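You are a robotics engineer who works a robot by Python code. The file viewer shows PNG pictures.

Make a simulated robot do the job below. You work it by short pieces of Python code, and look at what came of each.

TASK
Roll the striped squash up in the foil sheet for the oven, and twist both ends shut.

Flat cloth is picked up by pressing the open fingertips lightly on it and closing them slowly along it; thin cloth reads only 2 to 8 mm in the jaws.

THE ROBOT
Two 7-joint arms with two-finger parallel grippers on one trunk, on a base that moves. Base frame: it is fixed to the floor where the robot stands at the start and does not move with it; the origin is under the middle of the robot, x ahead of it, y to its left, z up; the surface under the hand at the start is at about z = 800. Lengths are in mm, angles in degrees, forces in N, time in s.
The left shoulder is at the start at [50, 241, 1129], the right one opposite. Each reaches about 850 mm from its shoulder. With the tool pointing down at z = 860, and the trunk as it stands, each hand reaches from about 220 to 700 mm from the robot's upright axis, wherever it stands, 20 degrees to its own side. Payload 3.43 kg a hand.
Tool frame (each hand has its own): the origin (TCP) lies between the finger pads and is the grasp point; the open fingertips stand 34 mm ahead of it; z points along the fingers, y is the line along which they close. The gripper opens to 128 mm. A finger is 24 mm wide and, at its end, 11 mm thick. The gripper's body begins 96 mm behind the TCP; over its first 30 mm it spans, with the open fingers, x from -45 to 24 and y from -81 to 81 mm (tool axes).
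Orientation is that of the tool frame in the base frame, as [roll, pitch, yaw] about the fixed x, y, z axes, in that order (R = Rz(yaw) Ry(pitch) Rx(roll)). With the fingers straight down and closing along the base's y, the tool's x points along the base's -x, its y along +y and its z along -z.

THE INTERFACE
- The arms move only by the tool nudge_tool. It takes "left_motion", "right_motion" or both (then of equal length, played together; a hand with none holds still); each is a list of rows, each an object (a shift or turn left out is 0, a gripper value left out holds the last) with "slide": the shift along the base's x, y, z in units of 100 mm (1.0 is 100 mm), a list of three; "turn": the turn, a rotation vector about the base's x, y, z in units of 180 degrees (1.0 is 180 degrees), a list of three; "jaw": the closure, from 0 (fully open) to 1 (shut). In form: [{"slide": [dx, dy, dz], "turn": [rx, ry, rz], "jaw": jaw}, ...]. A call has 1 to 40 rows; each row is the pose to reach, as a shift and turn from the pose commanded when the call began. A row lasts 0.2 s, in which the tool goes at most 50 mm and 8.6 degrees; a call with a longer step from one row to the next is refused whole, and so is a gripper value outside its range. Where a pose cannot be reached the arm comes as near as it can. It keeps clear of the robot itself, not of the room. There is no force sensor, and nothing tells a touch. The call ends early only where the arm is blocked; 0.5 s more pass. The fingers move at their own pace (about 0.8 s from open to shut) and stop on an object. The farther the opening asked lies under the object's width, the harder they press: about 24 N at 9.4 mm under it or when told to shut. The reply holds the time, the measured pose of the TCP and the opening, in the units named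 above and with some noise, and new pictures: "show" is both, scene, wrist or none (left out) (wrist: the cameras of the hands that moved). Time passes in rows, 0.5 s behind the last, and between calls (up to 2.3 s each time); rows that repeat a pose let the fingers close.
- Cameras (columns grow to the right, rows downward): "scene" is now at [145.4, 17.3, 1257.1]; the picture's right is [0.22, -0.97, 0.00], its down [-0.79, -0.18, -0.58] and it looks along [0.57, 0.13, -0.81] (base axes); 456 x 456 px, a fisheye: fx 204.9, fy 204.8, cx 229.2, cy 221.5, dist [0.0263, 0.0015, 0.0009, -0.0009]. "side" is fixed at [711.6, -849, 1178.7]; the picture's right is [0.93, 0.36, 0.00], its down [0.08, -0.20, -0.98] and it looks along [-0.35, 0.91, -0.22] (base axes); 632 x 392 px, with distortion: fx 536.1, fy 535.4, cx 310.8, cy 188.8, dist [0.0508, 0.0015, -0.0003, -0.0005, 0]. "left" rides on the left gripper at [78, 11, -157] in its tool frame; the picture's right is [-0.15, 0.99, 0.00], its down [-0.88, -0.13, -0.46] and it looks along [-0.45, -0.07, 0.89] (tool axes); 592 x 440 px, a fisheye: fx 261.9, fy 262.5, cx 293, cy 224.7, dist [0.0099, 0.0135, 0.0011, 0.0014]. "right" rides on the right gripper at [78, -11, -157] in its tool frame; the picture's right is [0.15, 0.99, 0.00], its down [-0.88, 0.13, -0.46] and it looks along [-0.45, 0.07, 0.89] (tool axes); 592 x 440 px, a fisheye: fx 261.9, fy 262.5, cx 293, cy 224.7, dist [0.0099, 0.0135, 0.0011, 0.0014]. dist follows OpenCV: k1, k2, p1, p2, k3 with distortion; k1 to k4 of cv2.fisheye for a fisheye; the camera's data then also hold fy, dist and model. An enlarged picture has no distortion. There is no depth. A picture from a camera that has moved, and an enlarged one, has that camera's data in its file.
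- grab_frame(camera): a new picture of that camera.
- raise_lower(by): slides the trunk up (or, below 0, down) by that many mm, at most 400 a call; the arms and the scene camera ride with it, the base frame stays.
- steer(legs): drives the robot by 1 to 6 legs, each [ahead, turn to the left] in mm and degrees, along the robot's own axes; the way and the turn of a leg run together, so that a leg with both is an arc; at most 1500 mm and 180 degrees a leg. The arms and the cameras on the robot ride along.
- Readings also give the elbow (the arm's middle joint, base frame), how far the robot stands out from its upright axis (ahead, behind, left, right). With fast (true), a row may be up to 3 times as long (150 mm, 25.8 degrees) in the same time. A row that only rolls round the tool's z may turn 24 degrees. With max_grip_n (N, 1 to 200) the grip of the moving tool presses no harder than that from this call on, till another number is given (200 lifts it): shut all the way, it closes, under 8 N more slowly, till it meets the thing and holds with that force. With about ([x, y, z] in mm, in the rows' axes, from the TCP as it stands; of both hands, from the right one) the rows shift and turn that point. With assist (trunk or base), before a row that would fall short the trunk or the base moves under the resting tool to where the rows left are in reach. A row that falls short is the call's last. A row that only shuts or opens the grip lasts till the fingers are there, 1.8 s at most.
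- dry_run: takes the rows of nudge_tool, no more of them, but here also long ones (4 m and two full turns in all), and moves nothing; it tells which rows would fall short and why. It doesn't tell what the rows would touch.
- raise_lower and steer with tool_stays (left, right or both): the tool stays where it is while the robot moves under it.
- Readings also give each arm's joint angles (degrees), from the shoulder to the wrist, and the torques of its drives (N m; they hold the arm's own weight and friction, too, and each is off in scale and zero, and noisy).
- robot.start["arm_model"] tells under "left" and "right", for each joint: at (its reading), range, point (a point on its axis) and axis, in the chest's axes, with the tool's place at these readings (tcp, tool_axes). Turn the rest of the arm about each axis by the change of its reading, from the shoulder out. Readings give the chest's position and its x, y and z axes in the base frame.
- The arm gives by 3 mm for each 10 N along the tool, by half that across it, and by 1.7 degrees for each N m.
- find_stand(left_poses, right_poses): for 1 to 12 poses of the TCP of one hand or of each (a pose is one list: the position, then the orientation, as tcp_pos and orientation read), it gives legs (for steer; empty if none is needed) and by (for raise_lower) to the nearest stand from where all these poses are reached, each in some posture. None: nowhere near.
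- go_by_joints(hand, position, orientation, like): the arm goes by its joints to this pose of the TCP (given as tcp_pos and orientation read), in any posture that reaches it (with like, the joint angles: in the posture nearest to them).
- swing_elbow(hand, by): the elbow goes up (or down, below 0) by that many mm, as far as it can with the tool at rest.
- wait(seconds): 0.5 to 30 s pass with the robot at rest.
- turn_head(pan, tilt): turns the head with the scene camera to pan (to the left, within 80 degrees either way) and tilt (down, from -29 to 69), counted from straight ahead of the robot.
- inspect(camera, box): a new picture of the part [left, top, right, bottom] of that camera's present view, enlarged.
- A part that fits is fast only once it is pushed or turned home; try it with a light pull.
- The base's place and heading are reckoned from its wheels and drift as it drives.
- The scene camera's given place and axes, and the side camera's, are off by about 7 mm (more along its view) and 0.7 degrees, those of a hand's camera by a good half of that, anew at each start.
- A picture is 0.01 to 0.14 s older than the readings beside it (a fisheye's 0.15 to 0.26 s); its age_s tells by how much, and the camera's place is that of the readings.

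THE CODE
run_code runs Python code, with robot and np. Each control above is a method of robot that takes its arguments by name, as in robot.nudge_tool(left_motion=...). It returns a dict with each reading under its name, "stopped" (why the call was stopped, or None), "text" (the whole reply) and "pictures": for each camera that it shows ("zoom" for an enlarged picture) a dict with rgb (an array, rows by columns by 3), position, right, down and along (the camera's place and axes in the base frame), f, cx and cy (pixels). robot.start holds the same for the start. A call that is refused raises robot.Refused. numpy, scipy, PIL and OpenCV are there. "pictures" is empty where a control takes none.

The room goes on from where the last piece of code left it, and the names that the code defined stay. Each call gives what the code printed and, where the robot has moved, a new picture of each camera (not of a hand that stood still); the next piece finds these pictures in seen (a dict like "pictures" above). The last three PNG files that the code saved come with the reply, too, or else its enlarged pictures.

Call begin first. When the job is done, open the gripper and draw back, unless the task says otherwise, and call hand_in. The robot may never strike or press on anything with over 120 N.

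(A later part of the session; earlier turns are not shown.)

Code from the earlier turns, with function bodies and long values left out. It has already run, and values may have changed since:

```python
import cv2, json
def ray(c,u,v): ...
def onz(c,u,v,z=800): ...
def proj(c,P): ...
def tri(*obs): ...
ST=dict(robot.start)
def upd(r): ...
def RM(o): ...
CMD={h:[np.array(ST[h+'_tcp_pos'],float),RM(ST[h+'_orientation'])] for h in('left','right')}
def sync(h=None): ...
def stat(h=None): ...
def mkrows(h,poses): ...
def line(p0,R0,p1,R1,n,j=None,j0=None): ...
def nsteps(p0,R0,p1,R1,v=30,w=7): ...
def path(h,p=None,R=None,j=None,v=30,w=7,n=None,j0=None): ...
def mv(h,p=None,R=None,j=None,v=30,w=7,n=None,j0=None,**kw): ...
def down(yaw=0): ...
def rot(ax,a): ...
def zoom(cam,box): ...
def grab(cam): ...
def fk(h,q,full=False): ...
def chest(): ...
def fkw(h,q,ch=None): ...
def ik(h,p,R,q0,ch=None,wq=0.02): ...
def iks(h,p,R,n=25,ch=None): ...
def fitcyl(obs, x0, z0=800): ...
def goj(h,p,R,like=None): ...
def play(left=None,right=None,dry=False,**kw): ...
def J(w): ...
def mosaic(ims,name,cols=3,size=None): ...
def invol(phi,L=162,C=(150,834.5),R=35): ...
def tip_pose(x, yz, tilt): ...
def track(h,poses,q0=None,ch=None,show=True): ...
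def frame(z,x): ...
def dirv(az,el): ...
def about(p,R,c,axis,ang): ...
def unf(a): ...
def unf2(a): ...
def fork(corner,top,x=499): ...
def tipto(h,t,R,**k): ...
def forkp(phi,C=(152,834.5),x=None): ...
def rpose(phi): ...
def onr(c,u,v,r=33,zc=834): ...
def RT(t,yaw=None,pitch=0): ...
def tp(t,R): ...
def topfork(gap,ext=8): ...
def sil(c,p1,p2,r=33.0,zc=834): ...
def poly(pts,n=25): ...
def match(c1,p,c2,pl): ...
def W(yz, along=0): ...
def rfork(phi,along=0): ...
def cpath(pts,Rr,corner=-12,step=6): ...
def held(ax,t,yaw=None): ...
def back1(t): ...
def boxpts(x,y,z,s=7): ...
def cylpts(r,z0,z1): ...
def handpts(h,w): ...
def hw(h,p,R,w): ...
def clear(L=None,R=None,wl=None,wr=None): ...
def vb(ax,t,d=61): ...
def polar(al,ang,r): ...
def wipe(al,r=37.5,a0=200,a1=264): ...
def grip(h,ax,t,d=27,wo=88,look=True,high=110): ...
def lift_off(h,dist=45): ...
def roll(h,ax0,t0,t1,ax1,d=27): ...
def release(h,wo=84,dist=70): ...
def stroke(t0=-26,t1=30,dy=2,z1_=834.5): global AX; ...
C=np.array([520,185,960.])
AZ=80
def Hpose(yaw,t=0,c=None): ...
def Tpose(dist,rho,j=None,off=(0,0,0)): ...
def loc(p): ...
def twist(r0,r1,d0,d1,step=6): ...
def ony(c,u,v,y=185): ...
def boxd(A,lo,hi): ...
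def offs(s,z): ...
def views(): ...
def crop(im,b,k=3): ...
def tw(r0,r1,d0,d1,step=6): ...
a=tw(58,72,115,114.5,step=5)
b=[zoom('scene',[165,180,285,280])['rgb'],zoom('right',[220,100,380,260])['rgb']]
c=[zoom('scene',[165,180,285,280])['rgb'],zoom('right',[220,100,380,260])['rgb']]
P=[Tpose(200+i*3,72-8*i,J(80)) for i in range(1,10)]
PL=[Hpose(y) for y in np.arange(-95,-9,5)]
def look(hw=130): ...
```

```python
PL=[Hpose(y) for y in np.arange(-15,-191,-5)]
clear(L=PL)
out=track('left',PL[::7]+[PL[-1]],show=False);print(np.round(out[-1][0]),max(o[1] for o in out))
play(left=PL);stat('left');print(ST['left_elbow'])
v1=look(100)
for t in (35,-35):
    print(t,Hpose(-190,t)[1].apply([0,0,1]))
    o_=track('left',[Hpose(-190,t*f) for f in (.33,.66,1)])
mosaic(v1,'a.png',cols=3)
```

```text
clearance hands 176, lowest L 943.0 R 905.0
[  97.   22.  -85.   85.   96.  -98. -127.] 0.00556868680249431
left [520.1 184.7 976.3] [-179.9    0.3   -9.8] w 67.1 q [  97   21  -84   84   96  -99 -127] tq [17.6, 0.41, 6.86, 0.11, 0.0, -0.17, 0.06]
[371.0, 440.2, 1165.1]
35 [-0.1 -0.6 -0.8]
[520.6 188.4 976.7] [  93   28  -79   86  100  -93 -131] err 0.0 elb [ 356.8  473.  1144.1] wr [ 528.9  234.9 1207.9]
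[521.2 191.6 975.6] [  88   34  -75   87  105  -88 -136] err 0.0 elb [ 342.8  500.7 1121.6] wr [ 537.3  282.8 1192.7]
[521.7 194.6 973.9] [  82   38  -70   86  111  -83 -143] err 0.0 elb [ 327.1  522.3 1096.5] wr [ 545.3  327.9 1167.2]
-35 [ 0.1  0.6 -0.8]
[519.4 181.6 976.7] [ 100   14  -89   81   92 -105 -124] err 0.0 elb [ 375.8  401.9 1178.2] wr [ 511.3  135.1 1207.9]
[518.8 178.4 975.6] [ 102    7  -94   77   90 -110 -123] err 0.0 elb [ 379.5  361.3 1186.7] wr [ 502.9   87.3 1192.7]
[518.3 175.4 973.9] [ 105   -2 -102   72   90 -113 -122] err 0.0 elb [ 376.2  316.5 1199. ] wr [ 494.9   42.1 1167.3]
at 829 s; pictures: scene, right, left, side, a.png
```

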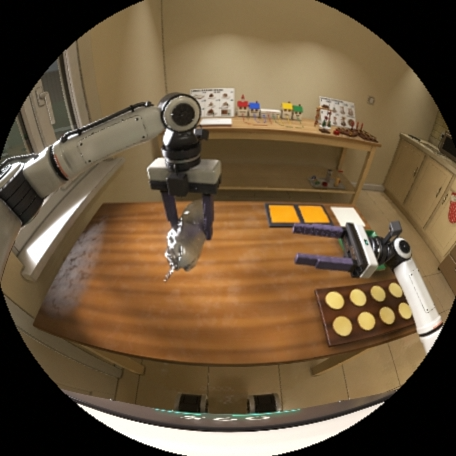

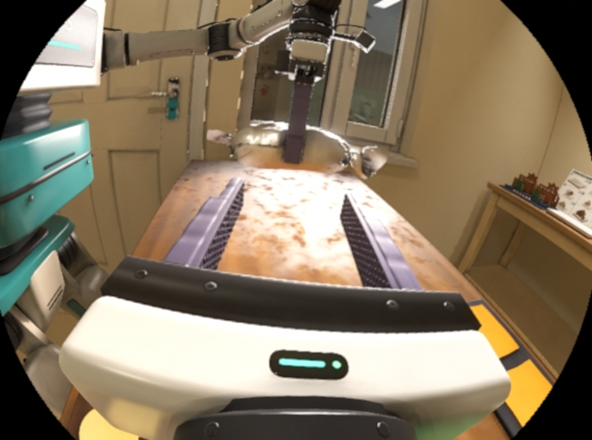

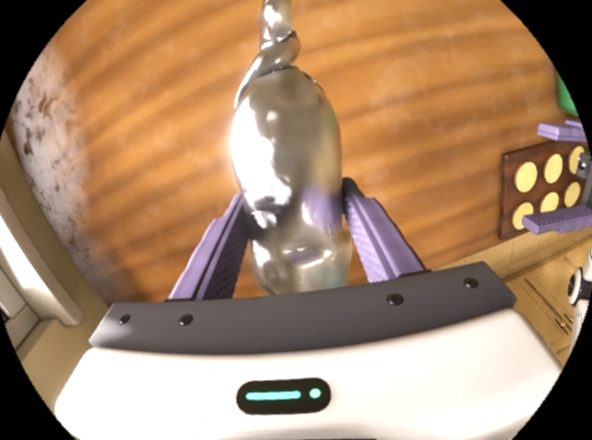

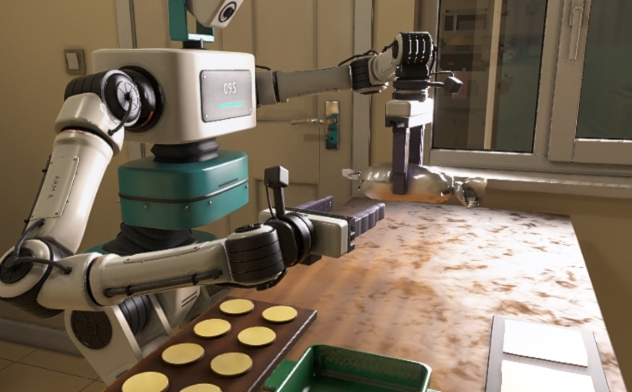

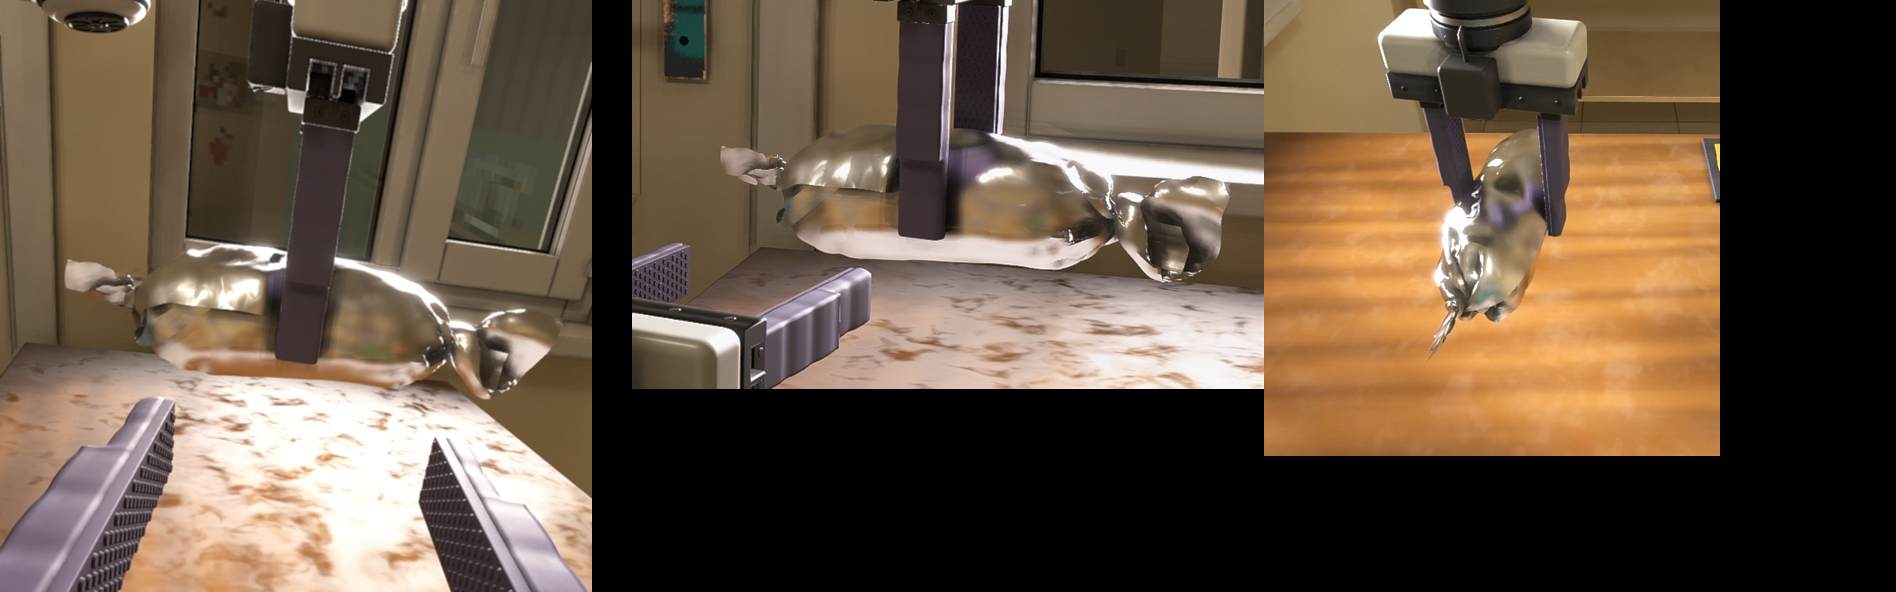

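```python
PL=[Hpose(-190,t) for t in np.arange(5,51,5)]
o_=track('left',PL[1::2]);clear(L=PL)
assert max(o[2][3][1] for o in o_)<580 and max(o[1] for o in o_)<1
play(left=PL);stat('left');print(ST['left_elbow'])
v1=look(100)
mosaic(v1,'a.png',cols=3)
```

```text
[520.5 187.9 976.7] [  94   27  -80   86   99  -94 -130] err 0.0 elb [ 358.5  468.8 1146.9] wr [ 527.7  228.3 1209.2]
[521.  190.7 976. ] [  90   32  -76   87  103  -89 -135] err 0.0 elb [ 346.7  493.9 1127.9] wr [ 535.1  270.2 1197.7]
[521.5 193.4 974.7] [  85   37  -72   87  108  -85 -140] err 0.0 elb [ 333.8  514.1 1107.2] wr [ 542.1  309.6 1179.1]
[521.9 195.8 973. ] [  79   40  -68   86  114  -81 -146] err 0.0 elb [ 320.6  529.2 1085.7] wr [ 548.3  345.2 1153.8]
[522.3 197.8 970.9] [  73   42  -65   84  120  -78 -153] err 0.0 elb [ 308.1  538.8 1063.4] wr [ 553.7  375.9 1122.6]
clearance hands 178, lowest L 914.9 R 905.0
left [522.3 197.1 970.4] [130.2   0.2 -10. ] w 67.7 q [  73   42  -66   84  120  -77 -153] tq [16.12, 1.5, 7.67, 2.71, 1.45, 0.5, 0.03]
[306.2, 540.8, 1070.8]
at 831 s; pictures: scene, right, left, side, a.png
```

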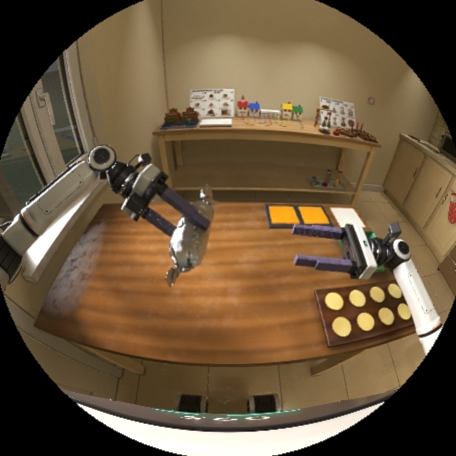

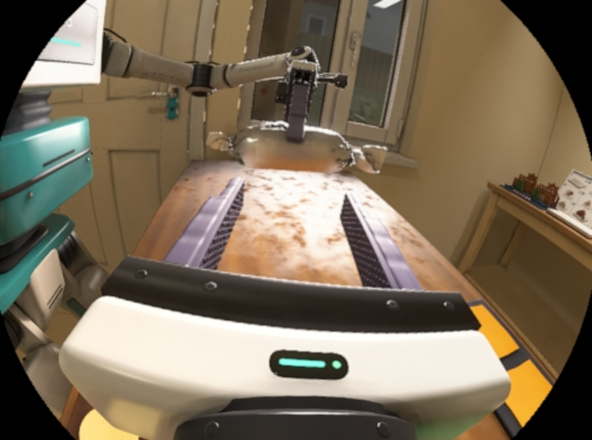

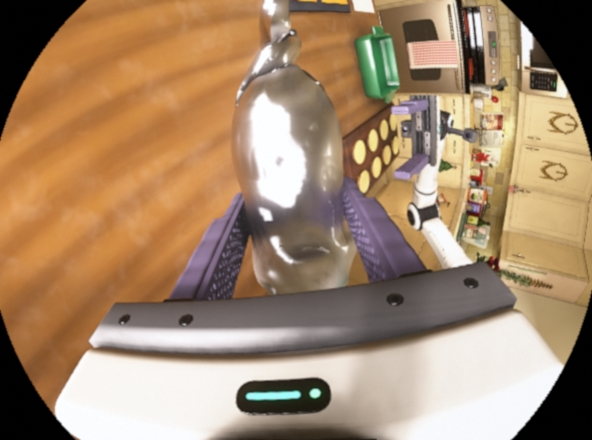

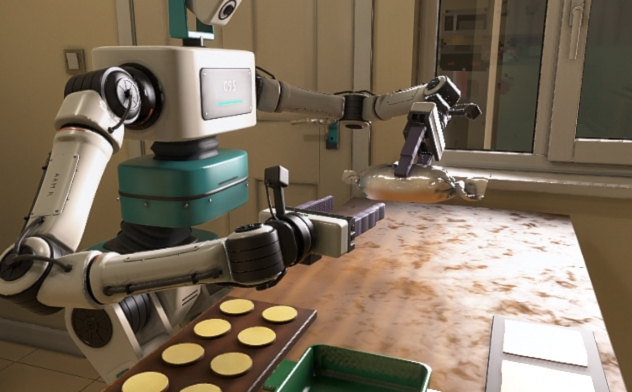

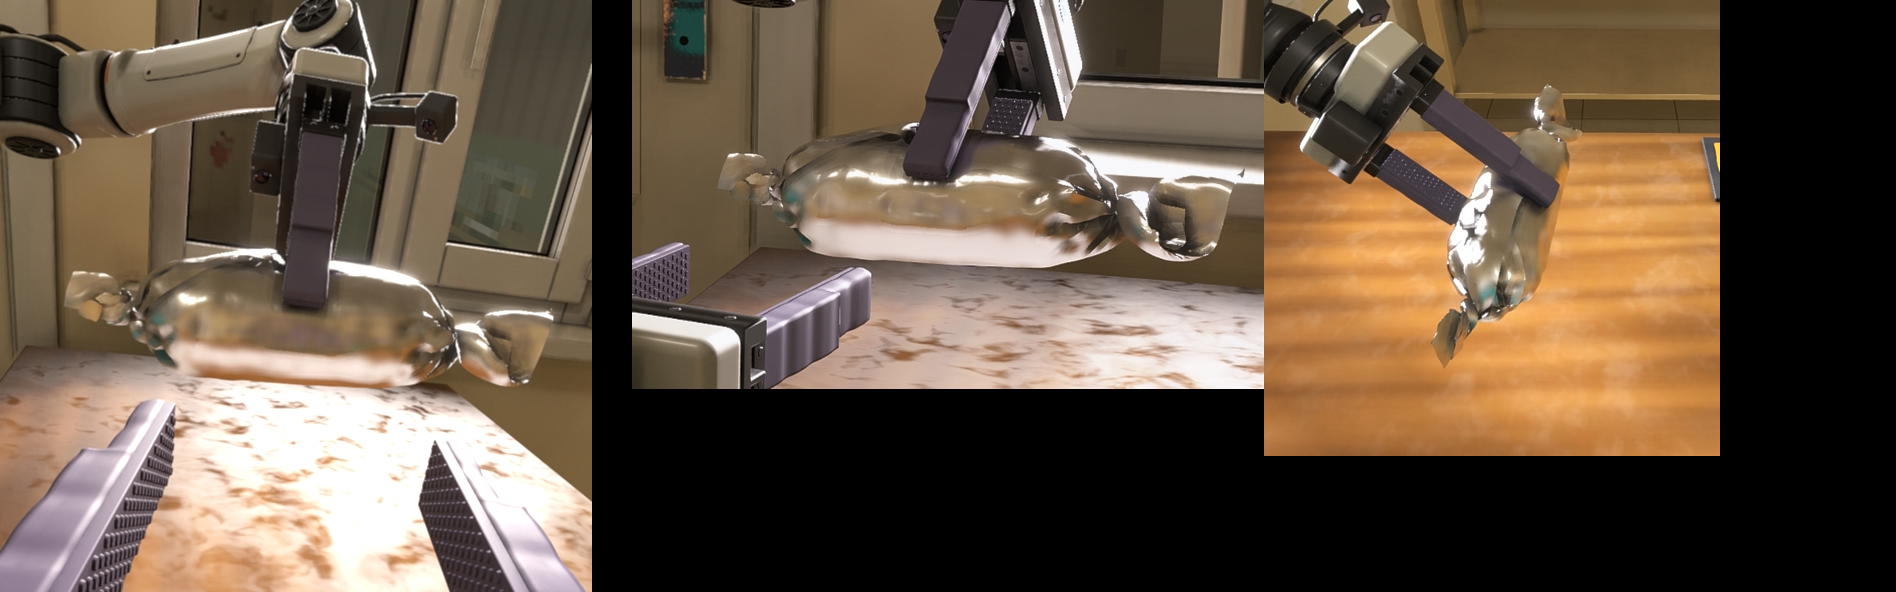

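```python
def necks():
    cr=grab('right');cs=grab('side');cc=grab('scene');out=[]
    ax=CMD['left'][1].apply([1,0,0]);c=CMD['left'][0]+17*CMD['left'][1].apply([0,0,1])
    for s in (-1,1):
        p=c+s*112*ax
        u,v=proj(cr,p);out.append(zoom('right',[u-40,v-30,u+40,v+30])['rgb'])
        u,v=proj(cs,p);out.append(zoom('side',[u-32,v-24,u+32,v+24])['rgb'])
        u,v=proj(cc,p);out.append(zoom('scene',[u-32,v-32,u+32,v+32])['rgb'])
    return out
mosaic(necks(),'a.png',cols=3)
```

```text
at 831 s; pictures: a.png
```

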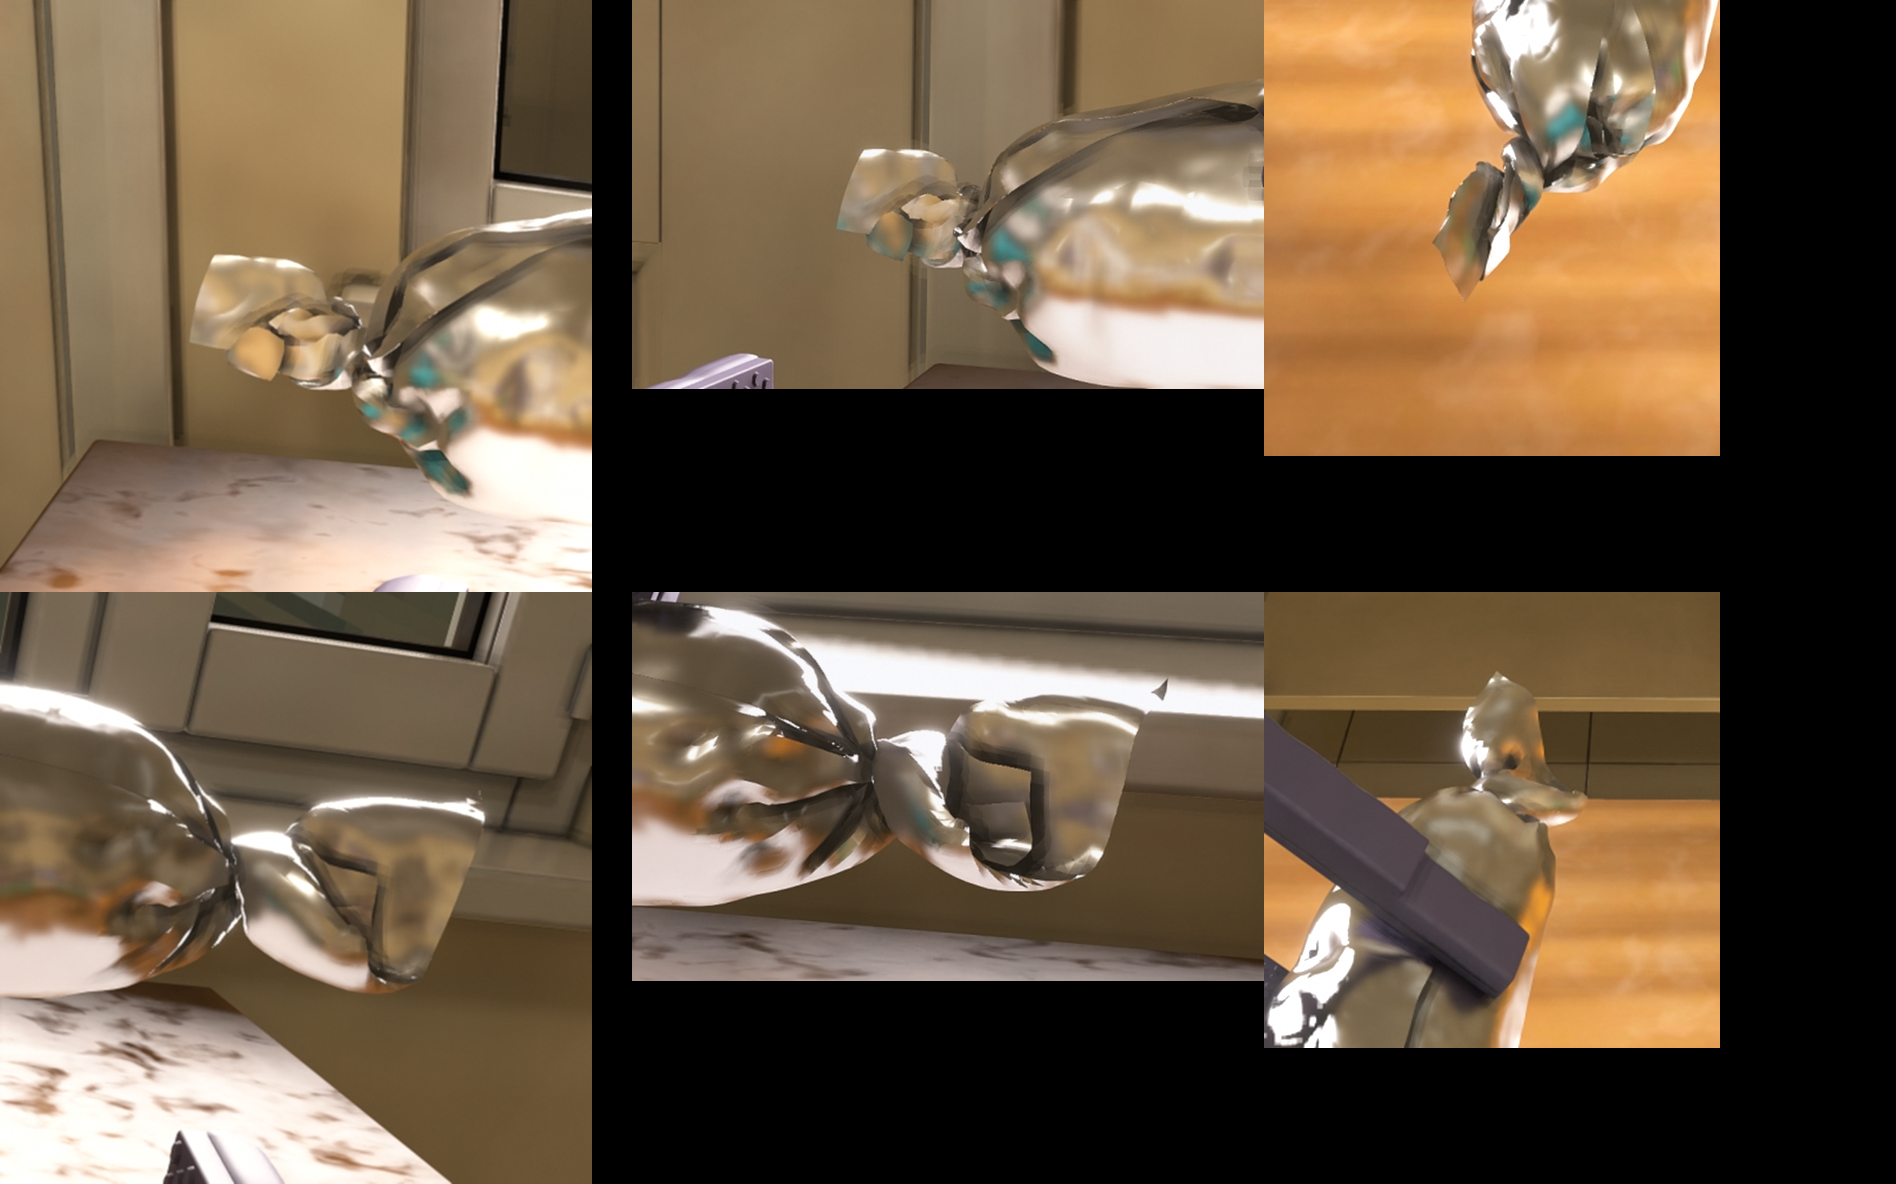

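```python
play(left=[Hpose(-190,t) for t in np.arange(45,-1,-5)]);stat('left')
cs=grab('side');us,vs=proj(cs,C);zs=zoom('side',[us-90,vs-55,us+90,vs+55])
cr=grab('right');u,v=proj(cr,C);zr=zoom('right',[u-110,v-80,u+110,v+80])
ims=[]
ax=dirv(-10,0)
for z_ in (zs,zr):
    im=z_['rgb'].copy()
    for dz,col in ((0,(0,255,0)),(-34,(255,0,0))):
        pts=proj(z_,np.array([C+ax*d+[0,0,dz] for d in np.arange(-170,171,10)]))
        for p in pts: cv2.circle(im,(int(p[0]),int(p[1])),1,col,-1)
    ims.append(im)
mosaic(ims,'a.png',cols=2)
```

```text
left [521.5 184.3 976.1] [-179.9    0.    -9.9] w 67.7 q [  97   21  -84   84   96  -99 -127] tq [16.67, 1.2, 6.95, 0.69, 0.03, -0.03, -0.01]
at 834 s; pictures: scene, left, side, a.png
```

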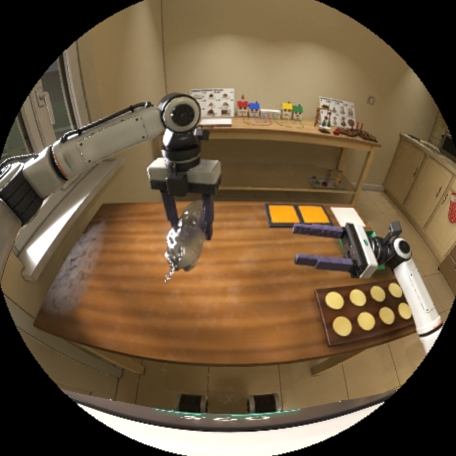

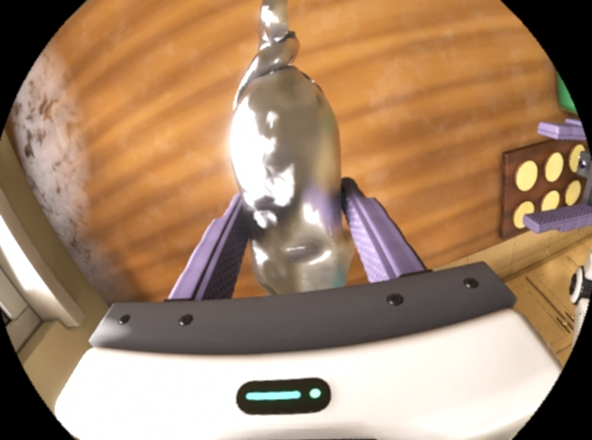

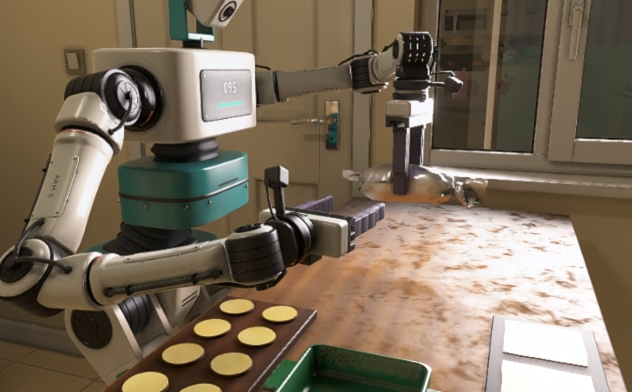

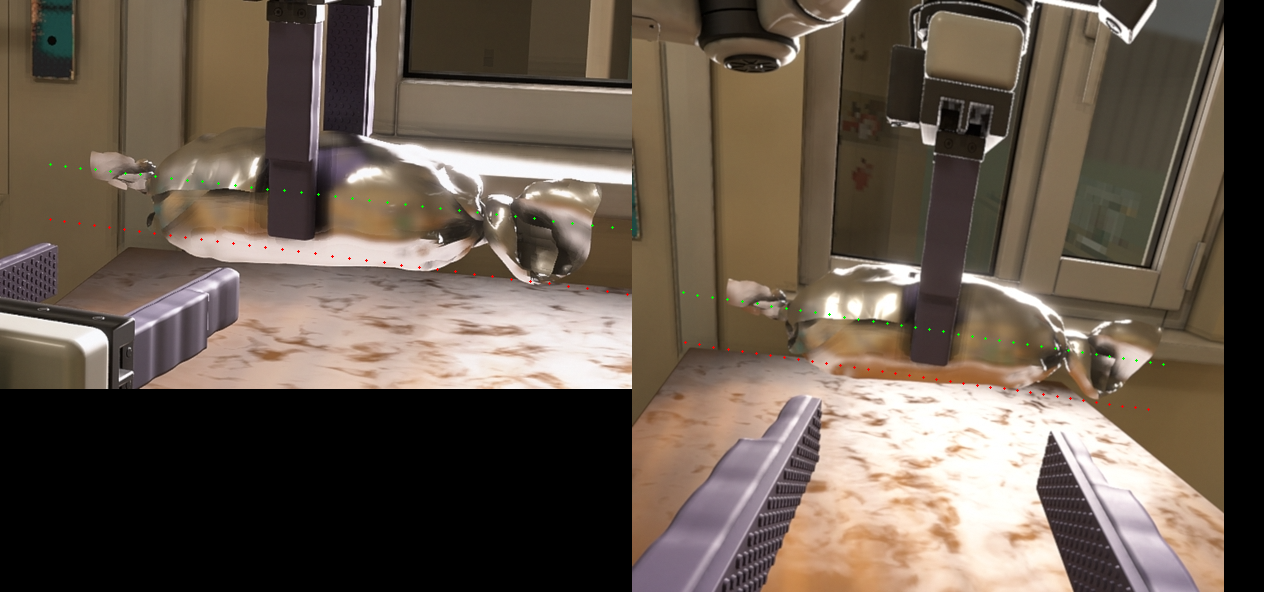

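```python
CP=np.array([510,185,835.])
PL=[Hpose(-190,0,c=C+(CP+[0,0,14]-C)*f) for f in np.linspace(0.1,1,10)]
o_=track('left',PL[2::3]+[Hpose(-190,0,c=CP)]);clear(L=PL)
play(left=PL);stat('left')
for z in (844,840,837.5,835.5):
    play(left=[Hpose(-190,0,c=np.array([510,185,z]))]*2);print(z+17,end=' ');stat('left')
mosaic(look(100),'a.png',cols=3)
```

```text
[517.  185.  943.7] [  94   22  -86   87   93  -96 -126] err 0.0 elb [ 369.2  444.8 1148. ] wr [ 517.1  185.  1179.7]
[514.  185.  910.4] [  91   23  -88   88   91  -93 -125] err 0.0 elb [ 368.9  447.9 1131.9] wr [ 514.1  185.  1146.4]
[511.  185.  877.1] [  88   23  -90   89   88  -90 -125] err 0.0 elb [ 368.2  449.5 1115.8] wr [ 511.1  185.  1113.1]
[510. 185. 852.] [  86   23  -91   89   86  -87 -125] err 0.0 elb [ 367.7  449.3 1103.8] wr [ 510.1  185.  1088. ]
clearance hands 142, lowest L 832.0 R 905.0
left [510.7 183.6 864.5] [180.   0. -10.] w 67.7 q [  86   23  -90   89   86  -88 -125] tq [16.66, 1.03, 6.79, 1.22, -0.08, -0.06, -0.01]
861 left [511.  184.3 861.5] [179.8   0.3 -10. ] w 67.6 q [  85   23  -90   88   86  -88 -125] tq [16.99, 0.19, 6.83, 1.23, -0.02, -0.23, -0.01]
857 left [511.4 184.4 857.6] [179.8   0.3 -10. ] w 67.6 q [  85   23  -90   88   86  -88 -125] tq [15.26, 0.14, 5.82, 1.33, 0.0, -0.17, 0.0]
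854.5 left [511.6 184.2 857.3] [179.9   0.2 -10.1] w 67.6 q [  85   23  -90   88   86  -88 -125] tq [13.77, 0.18, 4.84, 1.72, -0.04, -0.07, 0.06]
852.5 left [511.4 184.4 857.2] [179.8  -0.1 -10.1] w 67.6 q [  85   23  -90   89   85  -88 -125] tq [12.28, 1.0, 3.86, 1.47, 0.06, -0.26, 0.03]
at 838 s; pictures: scene, left, side, a.png
```

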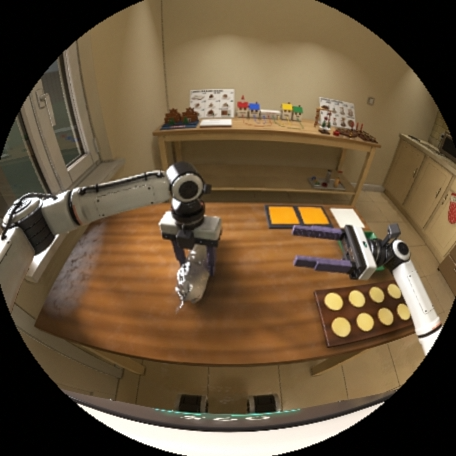

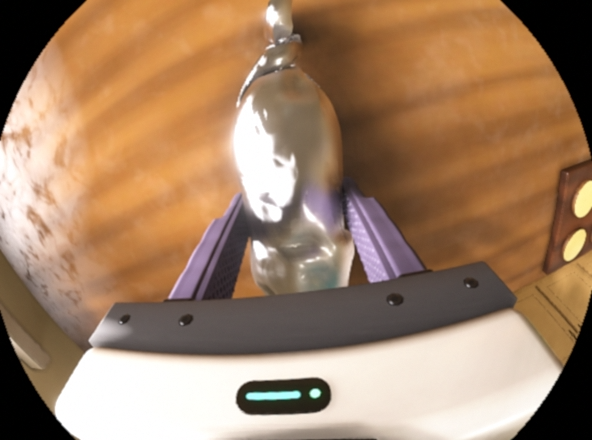

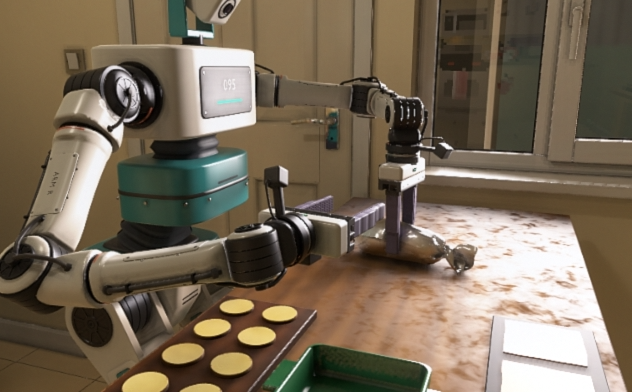

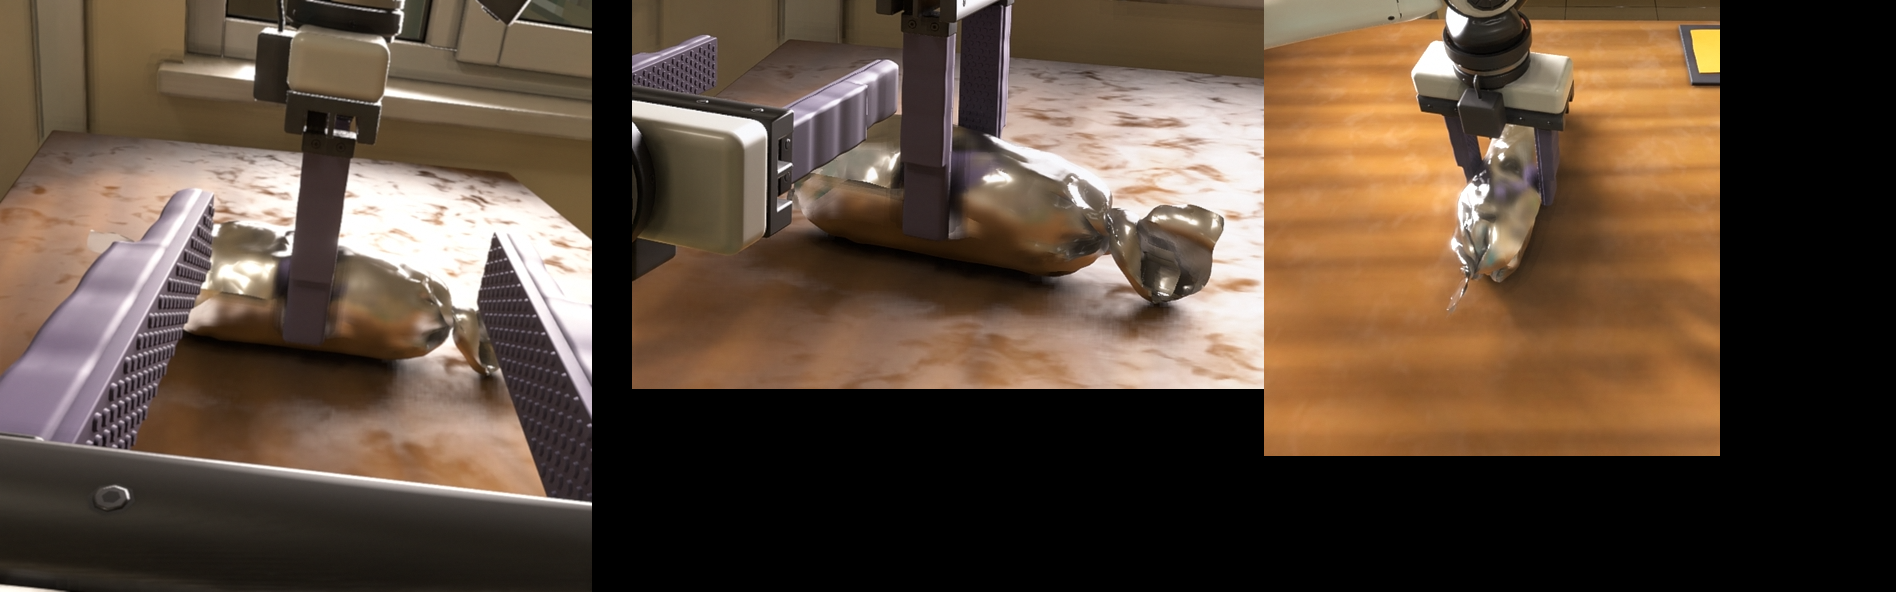

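```python
p,R,_=Hpose(-190,0,c=np.array([510.5,184.5,839.]))
play(left=[(p,R,None)]*2);stat('left')
play(left=[(p,R,J(w)) for w in (64,68,72,76,80)]);stat('left')
i1=grab('left')['rgb']
upd(robot.wait(seconds=2));i2=grab('left')['rgb']
play(left=[(p,R,J(w)) for w in (88,98,108)]);upd(robot.wait(seconds=2));stat('left')
i3=grab('left')['rgb']
mosaic([i1,i2,i3],'a.png',cols=3)
```

```text
left [511.6 184.1 857.4] [179.9   0.2 -10. ] w 67.6 q [  85   23  -90   88   86  -88 -125] tq [14.79, 1.13, 5.51, 1.82, -0.09, -0.07, 0.06]
left [511.5 184.6 856.1] [-179.9   -0.1   -9.9] w 79.8 q [  85   23  -90   89   85  -88 -125] tq [15.2, 0.59, 5.7, 1.51, -0.08, -0.11, 0.03]
left [511.5 184.7 856.1] [-179.9   -0.1   -9.9] w 107.6 q [  85   23  -90   89   85  -88 -125] tq [15.1, 0.68, 5.61, 1.46, -0.08, -0.11, 0.04]
at 846 s; pictures: scene, left, side, a.png
```

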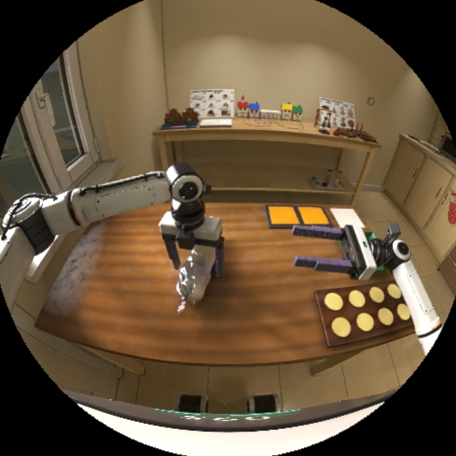

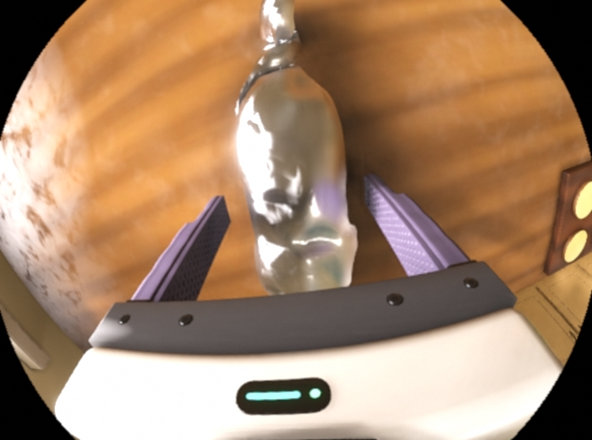

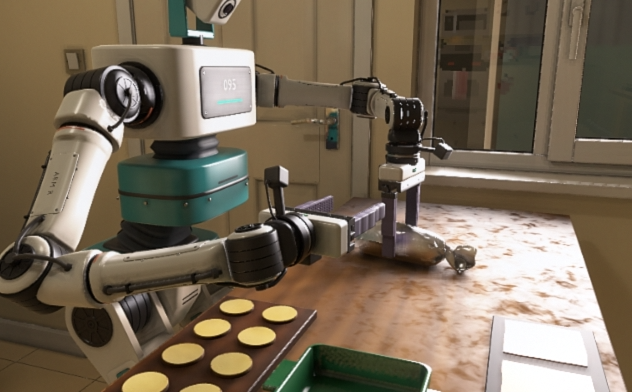

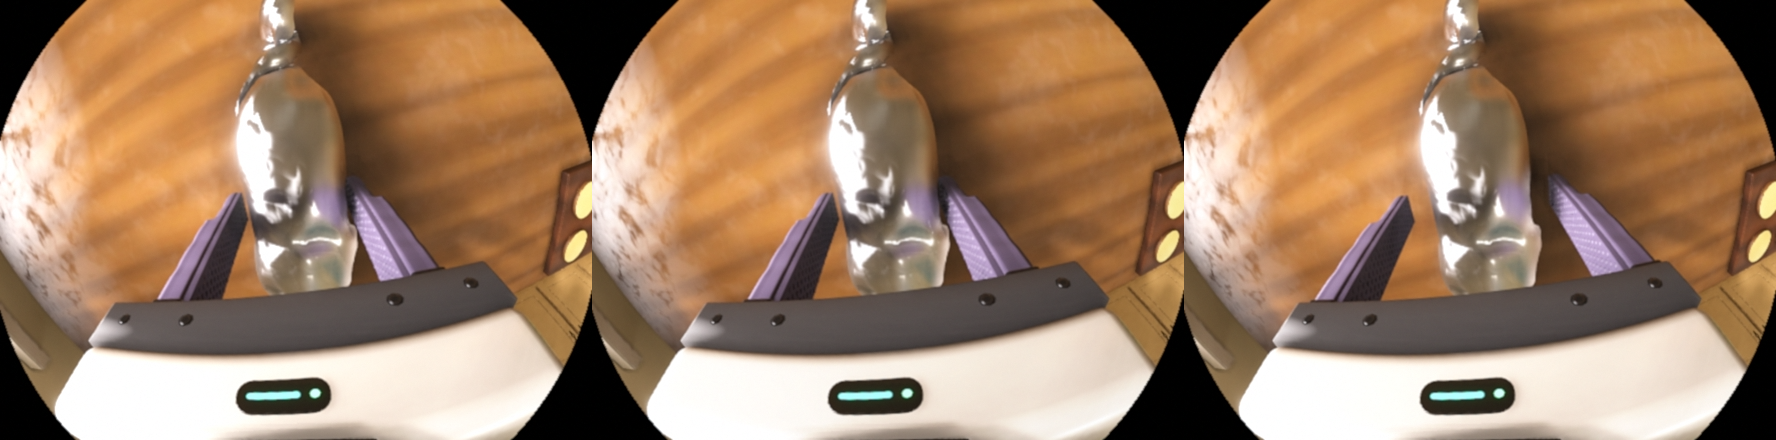

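```python
play(left=[(p,R,0.0)])
mv('left',p+[0,0,140],R,v=20)
mv('left',p+[-10,0,150],R,v=20)
upd(robot.wait(seconds=3))
cl=grab('left');u,v=proj(cl,[510,185,835]);print(u,v)
cs=grab('side');us,vs=proj(cs,[510,185,835]);cc=grab('scene');uc,vc=proj(cc,[510,185,835]);cr=grab('right');ur,vr=proj(cr,[510,185,835])
mosaic([zoom('left',[u-150,max(0,v-150),u+150,v+150])['rgb'],zoom('side',[us-85,vs-50,us+85,vs+50])['rgb'],zoom('scene',[uc-60,vc-60,uc+60,vc+60])['rgb'],zoom('right',[ur-90,vr-60,ur+90,vr+60])['rgb']],'a.png',cols=2)
```

```text
left [510.1 184.2 998. ] [180.   -0.1  -9.9] w 127.6 q [  97   22  -82   86   96 -101 -125] tq [15.22, 0.73, 5.37, 0.44, -0.07, -0.17, 0.02]
left [ 499.8  185.  1006.4] [-179.9   -0.2   -9.9] w 127.6 q [  98   22  -81   88   97 -102 -123] tq [15.23, 0.26, 5.63, 0.2, 0.03, -0.19, 0.01]
289.90029826630666 154.53642933110376
at 853 s; pictures: scene, left, side, a.png
```

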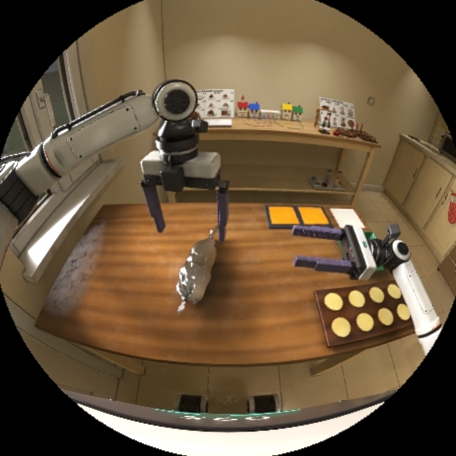

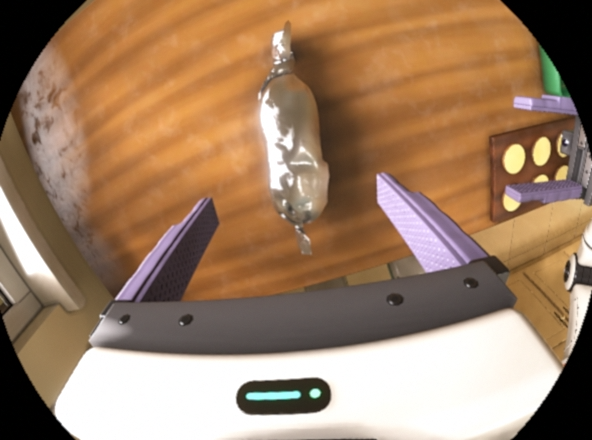

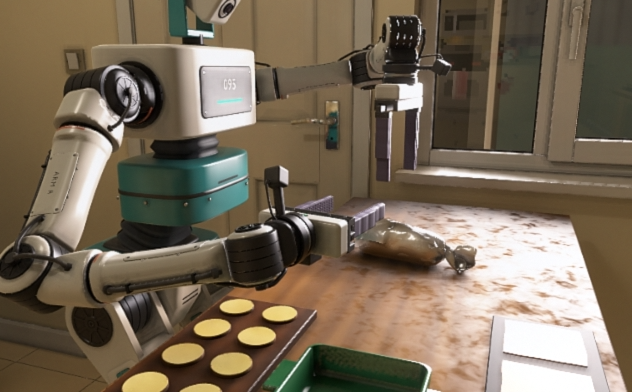

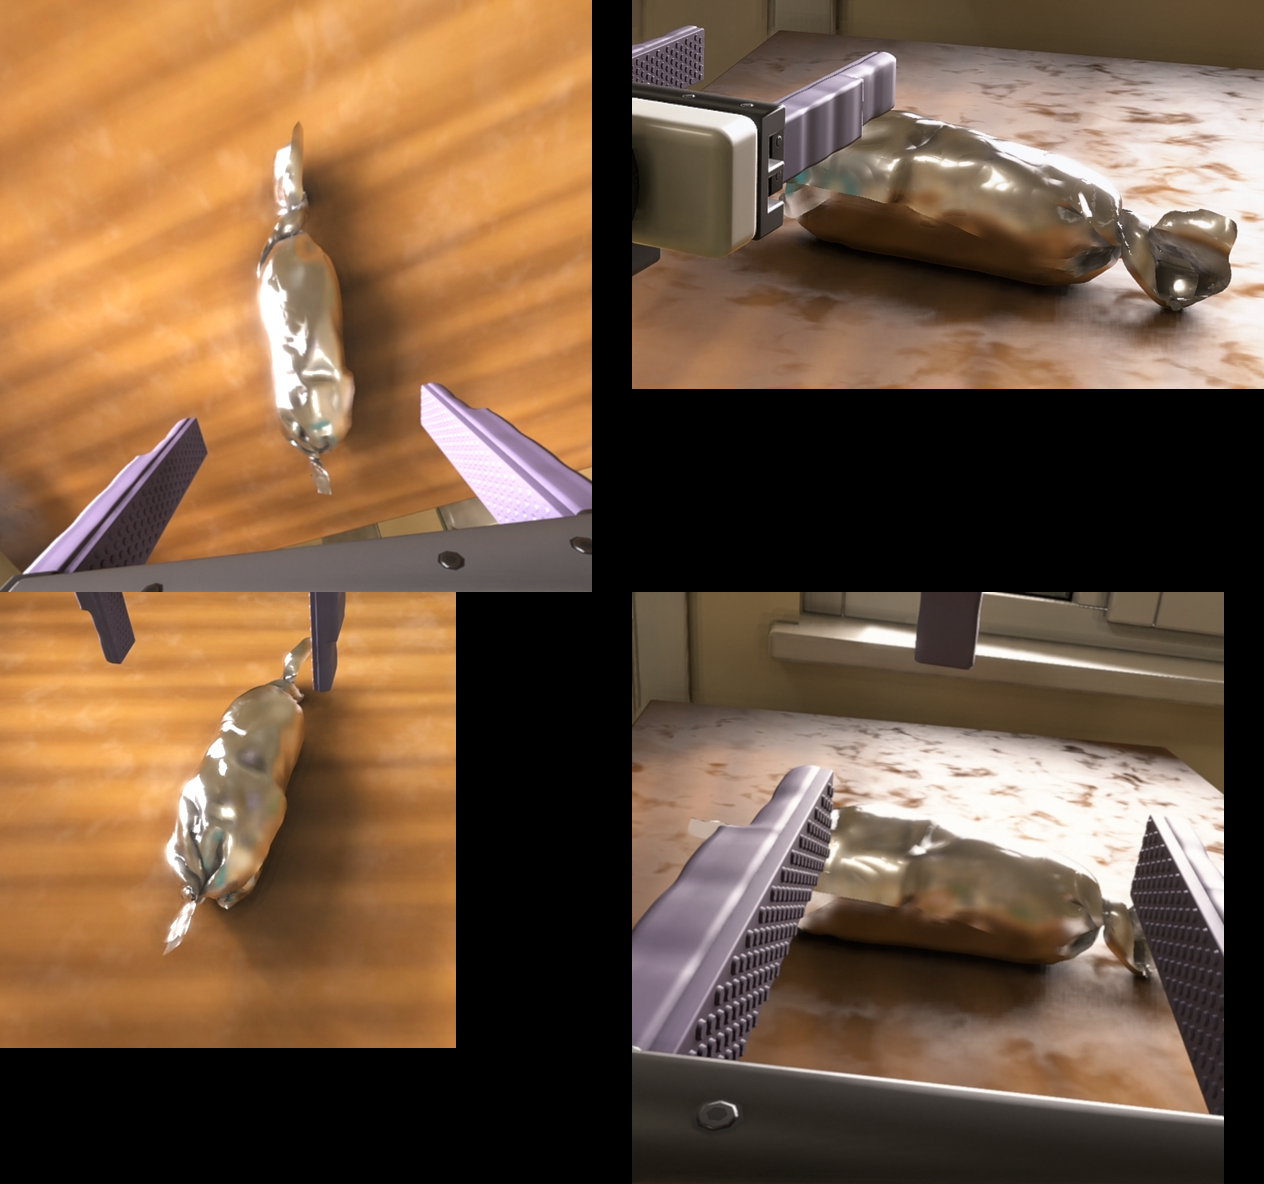

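```python
z=np.array([*dirv(AZ,0)[:2]*np.cos(np.radians(35)),-np.sin(np.radians(35))]);R2=frame(z,[0,0,1]);p2=np.array([475,-10,915.])
P=path('right',p2,R2,j=0,v=20,w=5)
o_=track('right',P[1::2]+[P[-1]]);clear(R=P,wr=128)
play(right=P,dry=True)
```

```text
[474.8 -54.3 947.1] [ 13  47 -12 104 122 -65 110] err 0.0 elb [ 151.1 -364.7  929. ] wr [ 434.5 -283.2  988.1]
[474.9 -36.6 934.3] [ 19  49 -18 108 112 -64 121] err 0.0 elb [ 168.5 -371.4  943.7] wr [ 436.4 -255.  1015. ]
[475.  -18.9 921.4] [ 27  49 -25 111 101 -66 132] err 0.0 elb [ 192.6 -368.7  953.4] wr [ 439.5 -220.2 1039.4]
[475. -10. 915.] [ 31  48 -29 112  95 -68 138] err 0.0 elb [ 207. -364.  957.] wr [ 441.5 -200.4 1050.4]
clearance hands 117, lowest L 972.0 R 885.7
every row is in reach
at 853 s; pictures: scene, side
```

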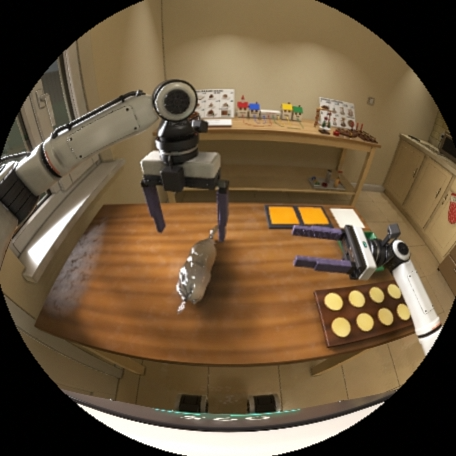

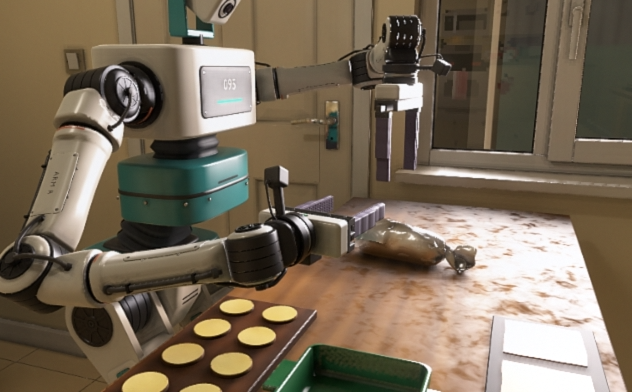

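```python
play(right=P);stat('right')
cr=grab('right');ur,vr=proj(cr,[510,185,835])
cs=grab('side');us,vs=proj(cs,[510,185,835]);cc=grab('scene');uc,vc=proj(cc,[440,190,835])
mosaic([zoom('right',[ur-115,vr-80,ur+115,vr+80])['rgb'],zoom('side',[us-85,vs-50,us+85,vs+50])['rgb'],zoom('scene',[uc-30,vc-35,uc+30,vc+25])['rgb'],zoom('left',[260,140,350,260])['rgb']],'a.png',cols=2)
```

```text
right [475.8 -11.  914.2] [179.8 -55.1  80.3] w 128.1 q [ 32  50 -31 112  97 -66 136] tq [9.96, 4.05, 5.67, 3.48, 0.49, 0.65, -0.09]
at 854 s; pictures: scene, right, side, a.png
```

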